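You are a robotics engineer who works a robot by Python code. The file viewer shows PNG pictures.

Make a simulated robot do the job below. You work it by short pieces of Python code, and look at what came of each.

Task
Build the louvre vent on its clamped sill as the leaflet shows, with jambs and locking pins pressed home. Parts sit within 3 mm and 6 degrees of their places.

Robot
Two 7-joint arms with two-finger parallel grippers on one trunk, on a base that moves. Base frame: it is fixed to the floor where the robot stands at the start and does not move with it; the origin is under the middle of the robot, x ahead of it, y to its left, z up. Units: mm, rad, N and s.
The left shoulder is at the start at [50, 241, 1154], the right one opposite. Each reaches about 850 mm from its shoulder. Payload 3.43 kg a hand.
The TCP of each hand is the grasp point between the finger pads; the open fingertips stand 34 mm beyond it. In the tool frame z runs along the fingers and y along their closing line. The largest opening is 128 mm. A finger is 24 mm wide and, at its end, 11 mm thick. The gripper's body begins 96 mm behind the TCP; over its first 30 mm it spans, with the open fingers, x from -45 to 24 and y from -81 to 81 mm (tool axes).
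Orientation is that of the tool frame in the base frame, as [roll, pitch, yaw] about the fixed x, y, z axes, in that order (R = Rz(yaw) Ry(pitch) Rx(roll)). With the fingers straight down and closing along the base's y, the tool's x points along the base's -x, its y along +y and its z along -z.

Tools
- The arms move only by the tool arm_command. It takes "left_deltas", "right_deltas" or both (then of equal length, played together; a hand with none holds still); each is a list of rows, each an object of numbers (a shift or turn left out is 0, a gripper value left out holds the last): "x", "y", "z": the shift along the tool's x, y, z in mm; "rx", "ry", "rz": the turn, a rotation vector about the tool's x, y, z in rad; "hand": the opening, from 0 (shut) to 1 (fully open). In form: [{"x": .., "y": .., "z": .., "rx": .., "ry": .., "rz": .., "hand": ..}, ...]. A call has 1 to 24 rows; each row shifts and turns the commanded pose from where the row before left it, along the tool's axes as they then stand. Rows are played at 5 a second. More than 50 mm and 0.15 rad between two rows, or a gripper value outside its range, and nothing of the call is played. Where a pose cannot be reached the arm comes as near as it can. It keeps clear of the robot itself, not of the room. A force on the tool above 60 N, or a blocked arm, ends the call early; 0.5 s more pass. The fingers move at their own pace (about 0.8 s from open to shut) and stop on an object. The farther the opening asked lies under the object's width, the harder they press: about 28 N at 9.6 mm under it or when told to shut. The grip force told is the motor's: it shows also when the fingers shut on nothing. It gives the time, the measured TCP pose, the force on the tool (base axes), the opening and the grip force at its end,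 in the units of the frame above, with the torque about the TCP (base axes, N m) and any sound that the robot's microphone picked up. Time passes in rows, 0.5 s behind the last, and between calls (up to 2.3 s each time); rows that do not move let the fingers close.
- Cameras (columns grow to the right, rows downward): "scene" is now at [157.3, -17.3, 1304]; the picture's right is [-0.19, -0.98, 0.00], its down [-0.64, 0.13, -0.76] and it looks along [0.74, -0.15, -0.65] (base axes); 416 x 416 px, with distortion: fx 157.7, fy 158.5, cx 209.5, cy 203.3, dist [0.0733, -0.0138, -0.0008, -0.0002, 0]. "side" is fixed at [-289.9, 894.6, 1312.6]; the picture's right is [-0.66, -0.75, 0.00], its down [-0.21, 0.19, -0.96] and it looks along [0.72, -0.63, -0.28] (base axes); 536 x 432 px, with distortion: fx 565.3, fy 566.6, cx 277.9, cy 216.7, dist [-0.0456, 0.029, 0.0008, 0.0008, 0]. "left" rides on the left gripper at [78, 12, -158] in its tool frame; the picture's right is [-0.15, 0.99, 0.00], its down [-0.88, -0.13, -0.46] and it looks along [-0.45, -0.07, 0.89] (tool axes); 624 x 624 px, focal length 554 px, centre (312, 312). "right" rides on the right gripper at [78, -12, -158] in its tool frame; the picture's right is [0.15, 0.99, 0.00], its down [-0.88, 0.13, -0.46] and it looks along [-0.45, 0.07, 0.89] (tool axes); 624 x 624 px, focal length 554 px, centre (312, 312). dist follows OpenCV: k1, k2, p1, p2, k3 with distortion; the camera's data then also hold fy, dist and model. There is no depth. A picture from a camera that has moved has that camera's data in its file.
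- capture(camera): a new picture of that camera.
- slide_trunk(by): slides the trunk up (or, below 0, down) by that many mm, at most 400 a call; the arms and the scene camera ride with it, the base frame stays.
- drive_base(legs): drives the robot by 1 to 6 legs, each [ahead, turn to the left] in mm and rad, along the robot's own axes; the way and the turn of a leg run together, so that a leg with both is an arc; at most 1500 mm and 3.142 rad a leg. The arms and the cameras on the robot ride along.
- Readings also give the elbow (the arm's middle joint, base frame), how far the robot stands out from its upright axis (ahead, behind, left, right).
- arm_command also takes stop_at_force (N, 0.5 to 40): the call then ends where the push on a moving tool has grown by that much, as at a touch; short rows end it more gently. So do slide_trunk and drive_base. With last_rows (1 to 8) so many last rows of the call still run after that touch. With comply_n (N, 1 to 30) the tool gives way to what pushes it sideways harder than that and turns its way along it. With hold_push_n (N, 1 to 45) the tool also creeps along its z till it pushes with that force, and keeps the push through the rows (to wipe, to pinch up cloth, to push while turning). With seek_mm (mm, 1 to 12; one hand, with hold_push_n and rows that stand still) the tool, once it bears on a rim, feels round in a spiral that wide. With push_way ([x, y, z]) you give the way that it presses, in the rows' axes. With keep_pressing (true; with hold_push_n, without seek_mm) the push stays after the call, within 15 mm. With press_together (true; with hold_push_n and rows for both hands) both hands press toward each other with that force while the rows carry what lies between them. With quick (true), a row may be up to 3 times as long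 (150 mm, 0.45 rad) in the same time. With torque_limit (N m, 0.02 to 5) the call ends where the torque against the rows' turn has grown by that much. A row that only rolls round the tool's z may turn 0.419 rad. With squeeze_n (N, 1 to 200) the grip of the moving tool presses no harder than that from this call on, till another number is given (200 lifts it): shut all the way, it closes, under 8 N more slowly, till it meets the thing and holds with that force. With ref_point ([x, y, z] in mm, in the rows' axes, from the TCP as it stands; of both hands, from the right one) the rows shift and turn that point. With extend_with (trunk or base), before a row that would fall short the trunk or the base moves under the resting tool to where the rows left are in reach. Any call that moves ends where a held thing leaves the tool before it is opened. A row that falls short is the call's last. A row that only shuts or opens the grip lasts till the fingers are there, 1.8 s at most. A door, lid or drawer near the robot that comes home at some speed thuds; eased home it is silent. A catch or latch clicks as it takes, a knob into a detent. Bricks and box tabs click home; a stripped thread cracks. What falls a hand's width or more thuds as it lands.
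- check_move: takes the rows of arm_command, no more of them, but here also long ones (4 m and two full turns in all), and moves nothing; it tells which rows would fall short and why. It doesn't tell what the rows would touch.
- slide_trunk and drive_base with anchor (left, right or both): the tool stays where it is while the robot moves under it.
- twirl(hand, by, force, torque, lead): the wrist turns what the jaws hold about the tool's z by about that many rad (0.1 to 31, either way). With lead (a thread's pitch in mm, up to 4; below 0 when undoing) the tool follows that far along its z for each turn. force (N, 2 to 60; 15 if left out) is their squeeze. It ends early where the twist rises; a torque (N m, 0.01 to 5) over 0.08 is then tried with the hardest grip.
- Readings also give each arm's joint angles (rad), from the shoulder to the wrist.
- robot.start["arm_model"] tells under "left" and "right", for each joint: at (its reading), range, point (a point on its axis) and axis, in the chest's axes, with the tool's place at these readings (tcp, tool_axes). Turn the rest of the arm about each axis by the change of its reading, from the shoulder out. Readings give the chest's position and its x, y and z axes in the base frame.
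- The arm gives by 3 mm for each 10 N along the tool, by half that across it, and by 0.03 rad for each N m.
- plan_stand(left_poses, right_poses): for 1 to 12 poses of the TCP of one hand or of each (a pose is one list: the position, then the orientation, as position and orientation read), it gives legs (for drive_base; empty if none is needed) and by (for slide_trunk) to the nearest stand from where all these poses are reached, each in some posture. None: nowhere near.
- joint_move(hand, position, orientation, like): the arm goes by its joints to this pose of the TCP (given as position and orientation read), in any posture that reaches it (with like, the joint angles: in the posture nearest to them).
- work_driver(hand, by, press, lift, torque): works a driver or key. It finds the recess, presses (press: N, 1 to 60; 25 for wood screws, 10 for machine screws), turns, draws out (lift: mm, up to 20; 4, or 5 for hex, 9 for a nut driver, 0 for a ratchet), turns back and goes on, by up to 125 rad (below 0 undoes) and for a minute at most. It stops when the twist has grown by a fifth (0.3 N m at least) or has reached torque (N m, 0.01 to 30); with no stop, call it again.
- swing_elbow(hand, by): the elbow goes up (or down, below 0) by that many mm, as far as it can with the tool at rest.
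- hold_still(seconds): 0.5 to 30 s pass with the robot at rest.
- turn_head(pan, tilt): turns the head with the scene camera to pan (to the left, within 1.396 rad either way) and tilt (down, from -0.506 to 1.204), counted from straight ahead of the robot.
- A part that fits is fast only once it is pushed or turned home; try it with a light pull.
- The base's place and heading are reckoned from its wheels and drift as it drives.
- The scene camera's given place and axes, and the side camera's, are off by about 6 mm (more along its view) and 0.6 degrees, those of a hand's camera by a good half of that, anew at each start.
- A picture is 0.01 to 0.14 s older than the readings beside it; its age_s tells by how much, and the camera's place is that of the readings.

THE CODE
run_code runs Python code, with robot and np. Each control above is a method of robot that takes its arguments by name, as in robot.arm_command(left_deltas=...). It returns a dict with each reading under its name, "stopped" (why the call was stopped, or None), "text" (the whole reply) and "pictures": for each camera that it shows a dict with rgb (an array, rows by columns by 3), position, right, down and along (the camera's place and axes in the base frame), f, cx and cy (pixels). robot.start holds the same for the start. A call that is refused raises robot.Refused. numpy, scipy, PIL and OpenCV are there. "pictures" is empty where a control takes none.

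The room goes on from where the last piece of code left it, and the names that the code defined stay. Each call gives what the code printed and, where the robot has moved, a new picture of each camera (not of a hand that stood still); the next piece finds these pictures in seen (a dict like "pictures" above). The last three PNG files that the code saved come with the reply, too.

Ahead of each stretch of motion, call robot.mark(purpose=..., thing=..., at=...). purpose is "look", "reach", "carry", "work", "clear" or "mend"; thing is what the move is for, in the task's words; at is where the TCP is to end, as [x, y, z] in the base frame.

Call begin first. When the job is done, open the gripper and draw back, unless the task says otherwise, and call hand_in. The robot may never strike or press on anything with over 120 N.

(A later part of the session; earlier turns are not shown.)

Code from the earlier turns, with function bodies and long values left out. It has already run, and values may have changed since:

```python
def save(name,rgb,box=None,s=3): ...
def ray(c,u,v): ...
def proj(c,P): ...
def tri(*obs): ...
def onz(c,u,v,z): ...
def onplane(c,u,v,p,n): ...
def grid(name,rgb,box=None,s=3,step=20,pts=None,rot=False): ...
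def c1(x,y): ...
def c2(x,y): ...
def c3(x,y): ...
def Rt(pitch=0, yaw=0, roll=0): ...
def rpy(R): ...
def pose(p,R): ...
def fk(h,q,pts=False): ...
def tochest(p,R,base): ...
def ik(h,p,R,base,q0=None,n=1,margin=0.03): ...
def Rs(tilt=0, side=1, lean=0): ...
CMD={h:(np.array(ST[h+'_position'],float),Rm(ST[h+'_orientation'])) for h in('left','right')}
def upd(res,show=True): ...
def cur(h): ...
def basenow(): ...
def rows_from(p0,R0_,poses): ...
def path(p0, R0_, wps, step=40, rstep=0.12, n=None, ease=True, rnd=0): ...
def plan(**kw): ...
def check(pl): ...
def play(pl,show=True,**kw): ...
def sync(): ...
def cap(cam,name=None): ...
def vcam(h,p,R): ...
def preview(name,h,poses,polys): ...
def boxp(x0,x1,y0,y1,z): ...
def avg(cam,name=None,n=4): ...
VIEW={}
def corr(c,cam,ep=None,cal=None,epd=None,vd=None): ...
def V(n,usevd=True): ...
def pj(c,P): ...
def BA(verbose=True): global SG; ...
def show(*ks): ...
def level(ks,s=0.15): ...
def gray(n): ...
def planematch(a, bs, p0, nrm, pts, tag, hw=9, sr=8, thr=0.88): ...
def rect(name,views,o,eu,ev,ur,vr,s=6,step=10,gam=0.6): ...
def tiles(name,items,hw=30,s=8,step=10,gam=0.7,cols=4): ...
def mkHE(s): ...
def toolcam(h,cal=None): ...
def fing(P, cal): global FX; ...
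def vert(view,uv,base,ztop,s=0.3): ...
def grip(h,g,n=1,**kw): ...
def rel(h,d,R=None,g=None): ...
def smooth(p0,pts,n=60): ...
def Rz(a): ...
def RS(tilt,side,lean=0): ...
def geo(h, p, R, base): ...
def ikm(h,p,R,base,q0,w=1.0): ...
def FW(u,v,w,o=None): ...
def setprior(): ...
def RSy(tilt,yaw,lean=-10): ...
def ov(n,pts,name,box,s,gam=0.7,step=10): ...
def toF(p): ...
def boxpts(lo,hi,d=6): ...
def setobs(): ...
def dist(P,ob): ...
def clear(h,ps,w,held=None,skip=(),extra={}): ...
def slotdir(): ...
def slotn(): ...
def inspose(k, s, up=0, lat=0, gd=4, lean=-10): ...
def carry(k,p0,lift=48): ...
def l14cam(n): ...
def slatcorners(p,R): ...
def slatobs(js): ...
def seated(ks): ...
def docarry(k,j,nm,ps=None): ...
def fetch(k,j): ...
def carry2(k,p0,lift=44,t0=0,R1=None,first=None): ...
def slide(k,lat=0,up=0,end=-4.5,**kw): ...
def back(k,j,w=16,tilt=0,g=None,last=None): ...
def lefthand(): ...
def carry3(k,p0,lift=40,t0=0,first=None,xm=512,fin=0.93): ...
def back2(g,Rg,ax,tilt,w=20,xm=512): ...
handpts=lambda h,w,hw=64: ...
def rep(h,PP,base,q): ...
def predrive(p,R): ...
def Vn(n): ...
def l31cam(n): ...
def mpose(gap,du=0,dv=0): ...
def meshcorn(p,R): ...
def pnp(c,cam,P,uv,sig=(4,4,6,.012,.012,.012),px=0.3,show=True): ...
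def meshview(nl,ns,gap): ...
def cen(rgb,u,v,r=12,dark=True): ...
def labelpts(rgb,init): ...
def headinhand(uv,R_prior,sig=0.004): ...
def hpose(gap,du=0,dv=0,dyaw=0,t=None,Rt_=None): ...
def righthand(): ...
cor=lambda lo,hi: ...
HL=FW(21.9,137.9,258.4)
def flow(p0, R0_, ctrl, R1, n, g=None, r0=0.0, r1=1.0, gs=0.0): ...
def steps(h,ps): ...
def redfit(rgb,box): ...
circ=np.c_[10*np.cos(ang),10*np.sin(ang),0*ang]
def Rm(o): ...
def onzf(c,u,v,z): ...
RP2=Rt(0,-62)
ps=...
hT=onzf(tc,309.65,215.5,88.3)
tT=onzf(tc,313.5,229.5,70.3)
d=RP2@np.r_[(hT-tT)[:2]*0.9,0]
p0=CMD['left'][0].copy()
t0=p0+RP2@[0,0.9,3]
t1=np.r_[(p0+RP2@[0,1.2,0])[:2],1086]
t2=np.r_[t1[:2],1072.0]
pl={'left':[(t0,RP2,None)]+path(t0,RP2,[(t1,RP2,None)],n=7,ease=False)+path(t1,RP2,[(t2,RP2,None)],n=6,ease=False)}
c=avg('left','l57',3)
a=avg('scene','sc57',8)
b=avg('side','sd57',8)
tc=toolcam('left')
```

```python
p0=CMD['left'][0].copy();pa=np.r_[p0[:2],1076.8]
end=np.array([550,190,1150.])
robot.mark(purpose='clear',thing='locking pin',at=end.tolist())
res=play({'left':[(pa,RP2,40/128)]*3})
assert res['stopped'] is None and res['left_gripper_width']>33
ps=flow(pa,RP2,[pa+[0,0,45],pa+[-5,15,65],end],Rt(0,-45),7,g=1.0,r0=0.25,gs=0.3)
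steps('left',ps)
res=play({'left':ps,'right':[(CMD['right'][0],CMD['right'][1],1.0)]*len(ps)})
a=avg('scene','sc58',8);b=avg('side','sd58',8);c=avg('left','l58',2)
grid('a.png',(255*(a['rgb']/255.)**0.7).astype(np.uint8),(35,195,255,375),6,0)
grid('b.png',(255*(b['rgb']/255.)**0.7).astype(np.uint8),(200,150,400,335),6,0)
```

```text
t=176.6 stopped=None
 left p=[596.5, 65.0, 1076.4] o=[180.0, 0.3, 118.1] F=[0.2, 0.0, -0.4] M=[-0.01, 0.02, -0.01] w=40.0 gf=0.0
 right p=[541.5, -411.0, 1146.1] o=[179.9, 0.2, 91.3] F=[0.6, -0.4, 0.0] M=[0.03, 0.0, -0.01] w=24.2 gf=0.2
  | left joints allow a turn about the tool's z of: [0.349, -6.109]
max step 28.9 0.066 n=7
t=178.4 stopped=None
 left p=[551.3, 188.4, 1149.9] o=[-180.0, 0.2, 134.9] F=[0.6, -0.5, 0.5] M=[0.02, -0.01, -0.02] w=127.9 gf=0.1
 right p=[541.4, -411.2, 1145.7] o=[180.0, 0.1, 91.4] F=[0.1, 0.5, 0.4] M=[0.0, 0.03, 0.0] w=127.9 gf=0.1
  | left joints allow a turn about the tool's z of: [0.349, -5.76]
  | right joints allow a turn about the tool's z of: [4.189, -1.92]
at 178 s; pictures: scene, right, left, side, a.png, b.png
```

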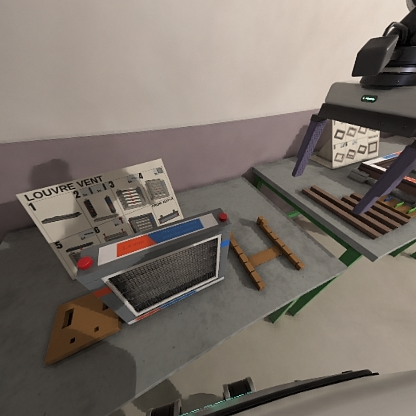

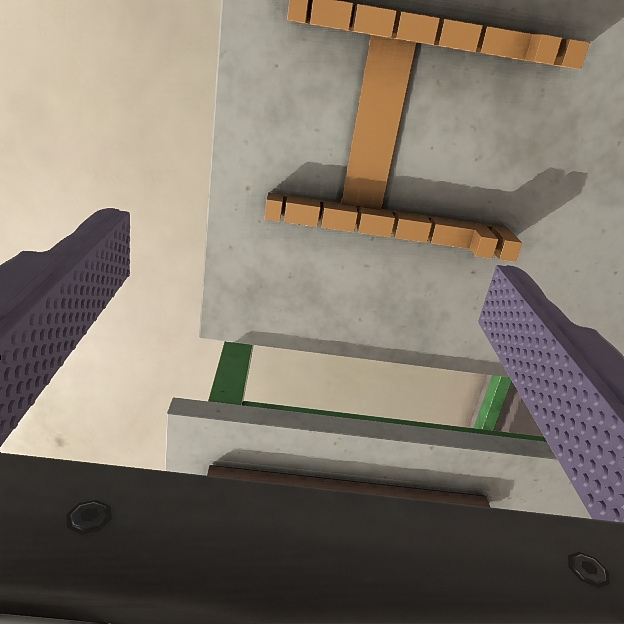

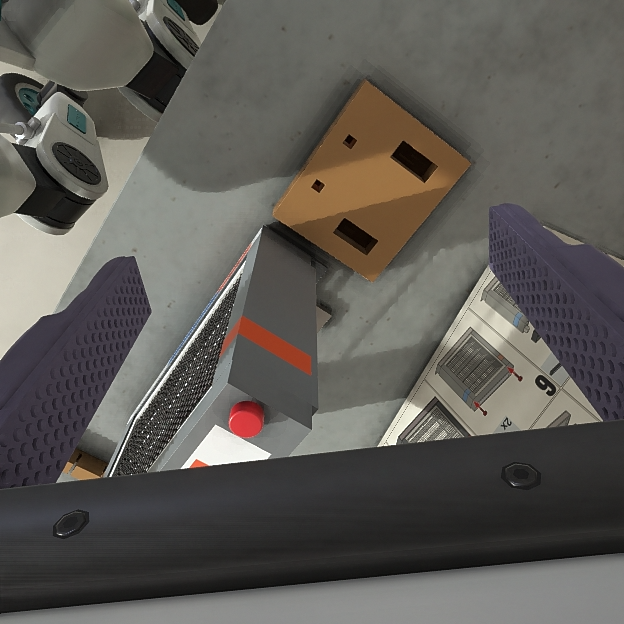

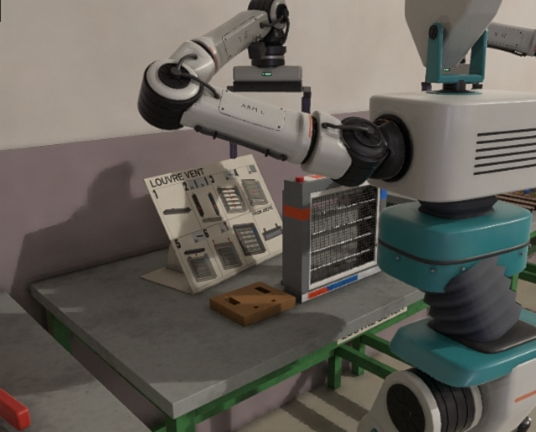

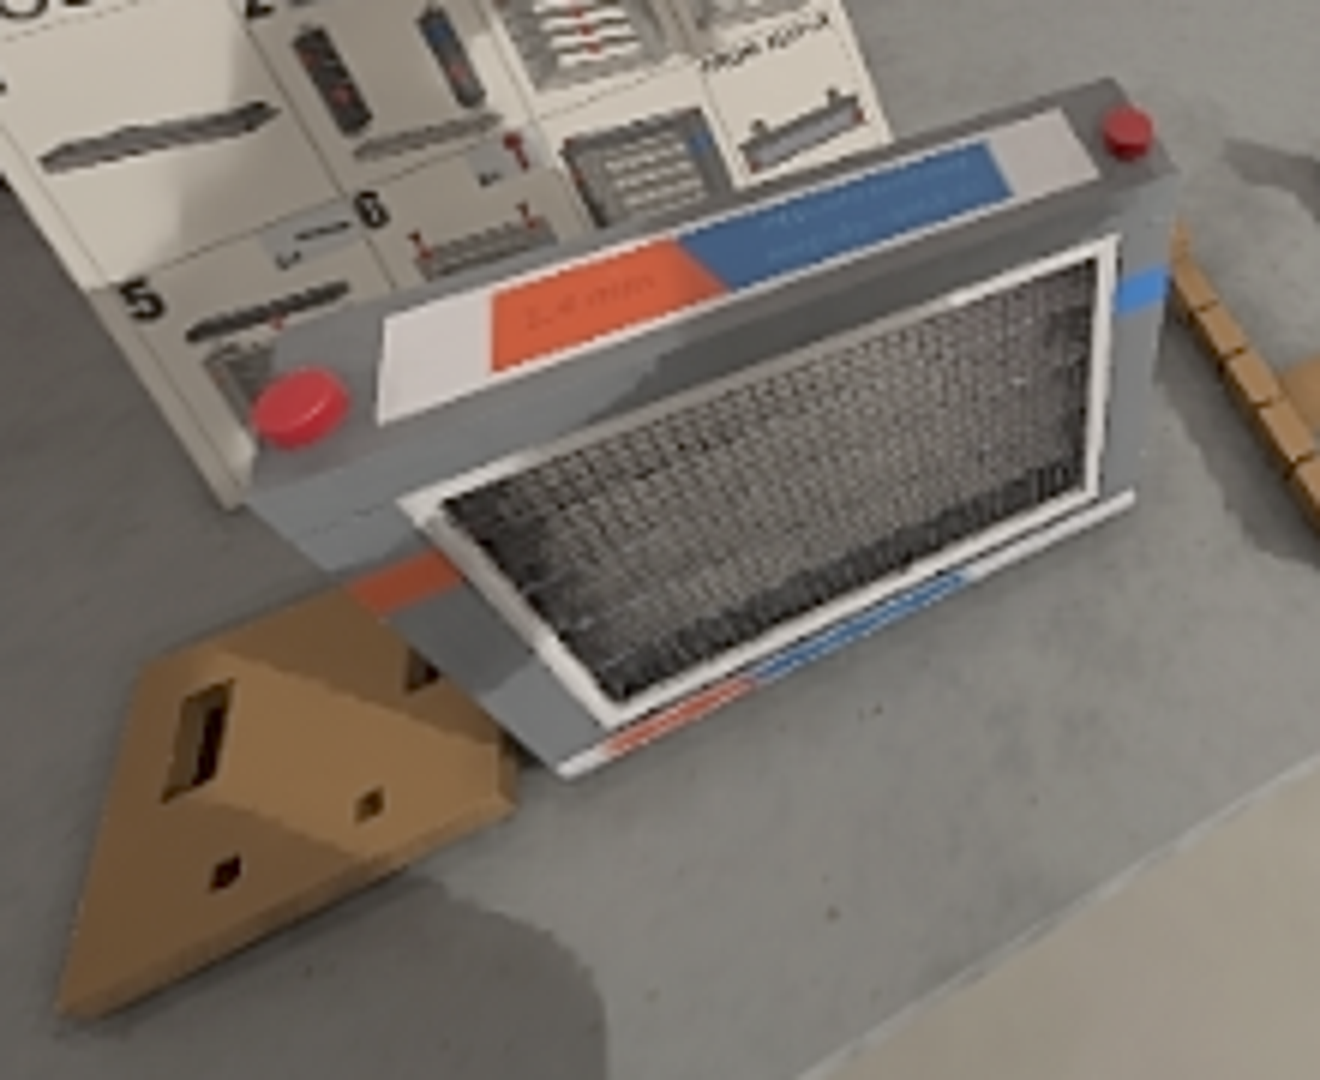

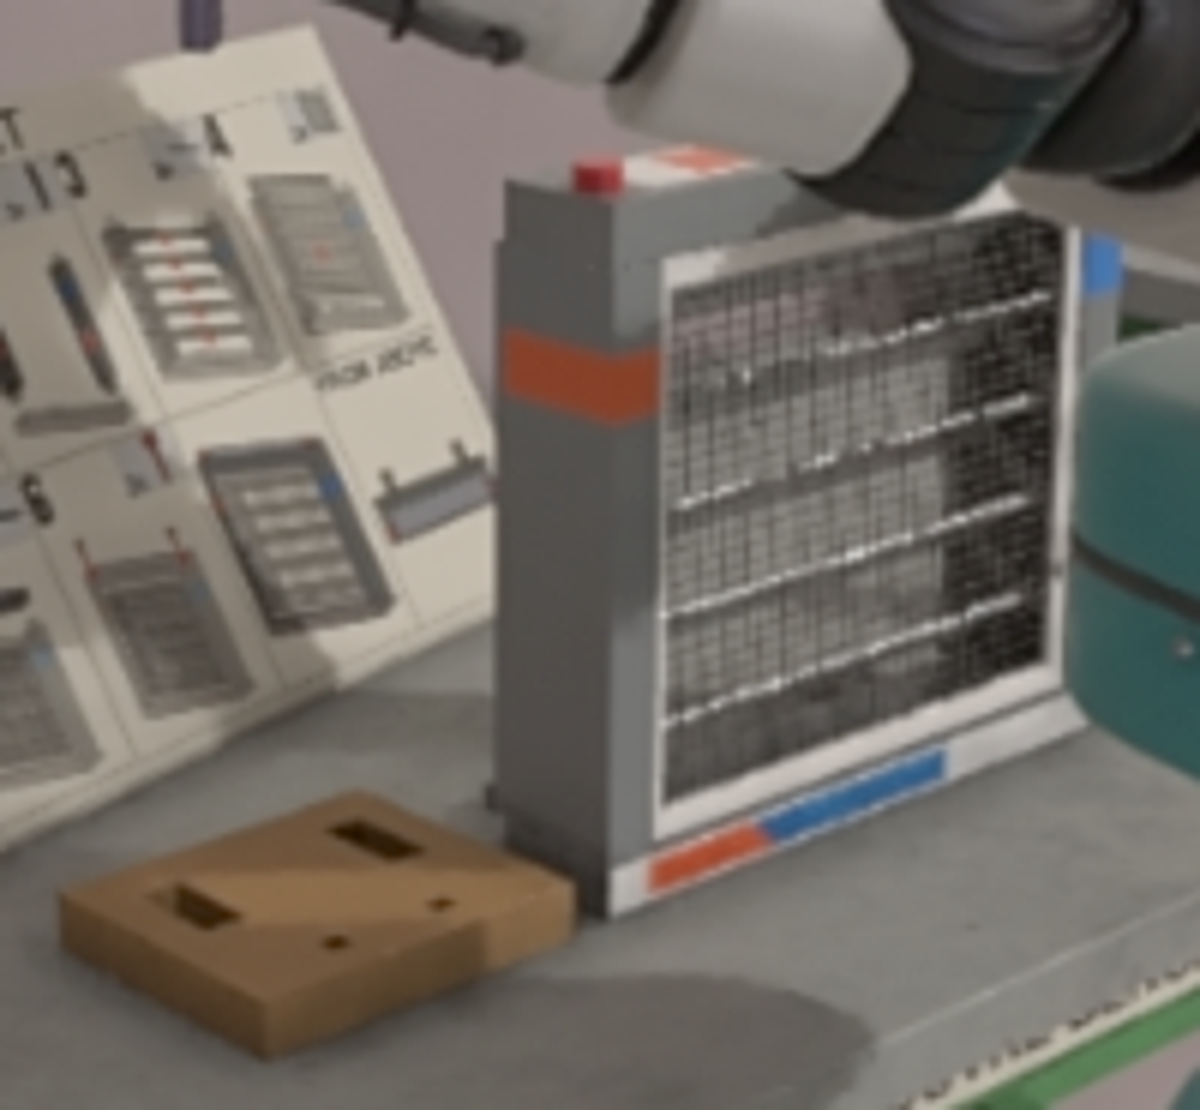

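Request:
hand_in()

```text
Handed in.
```

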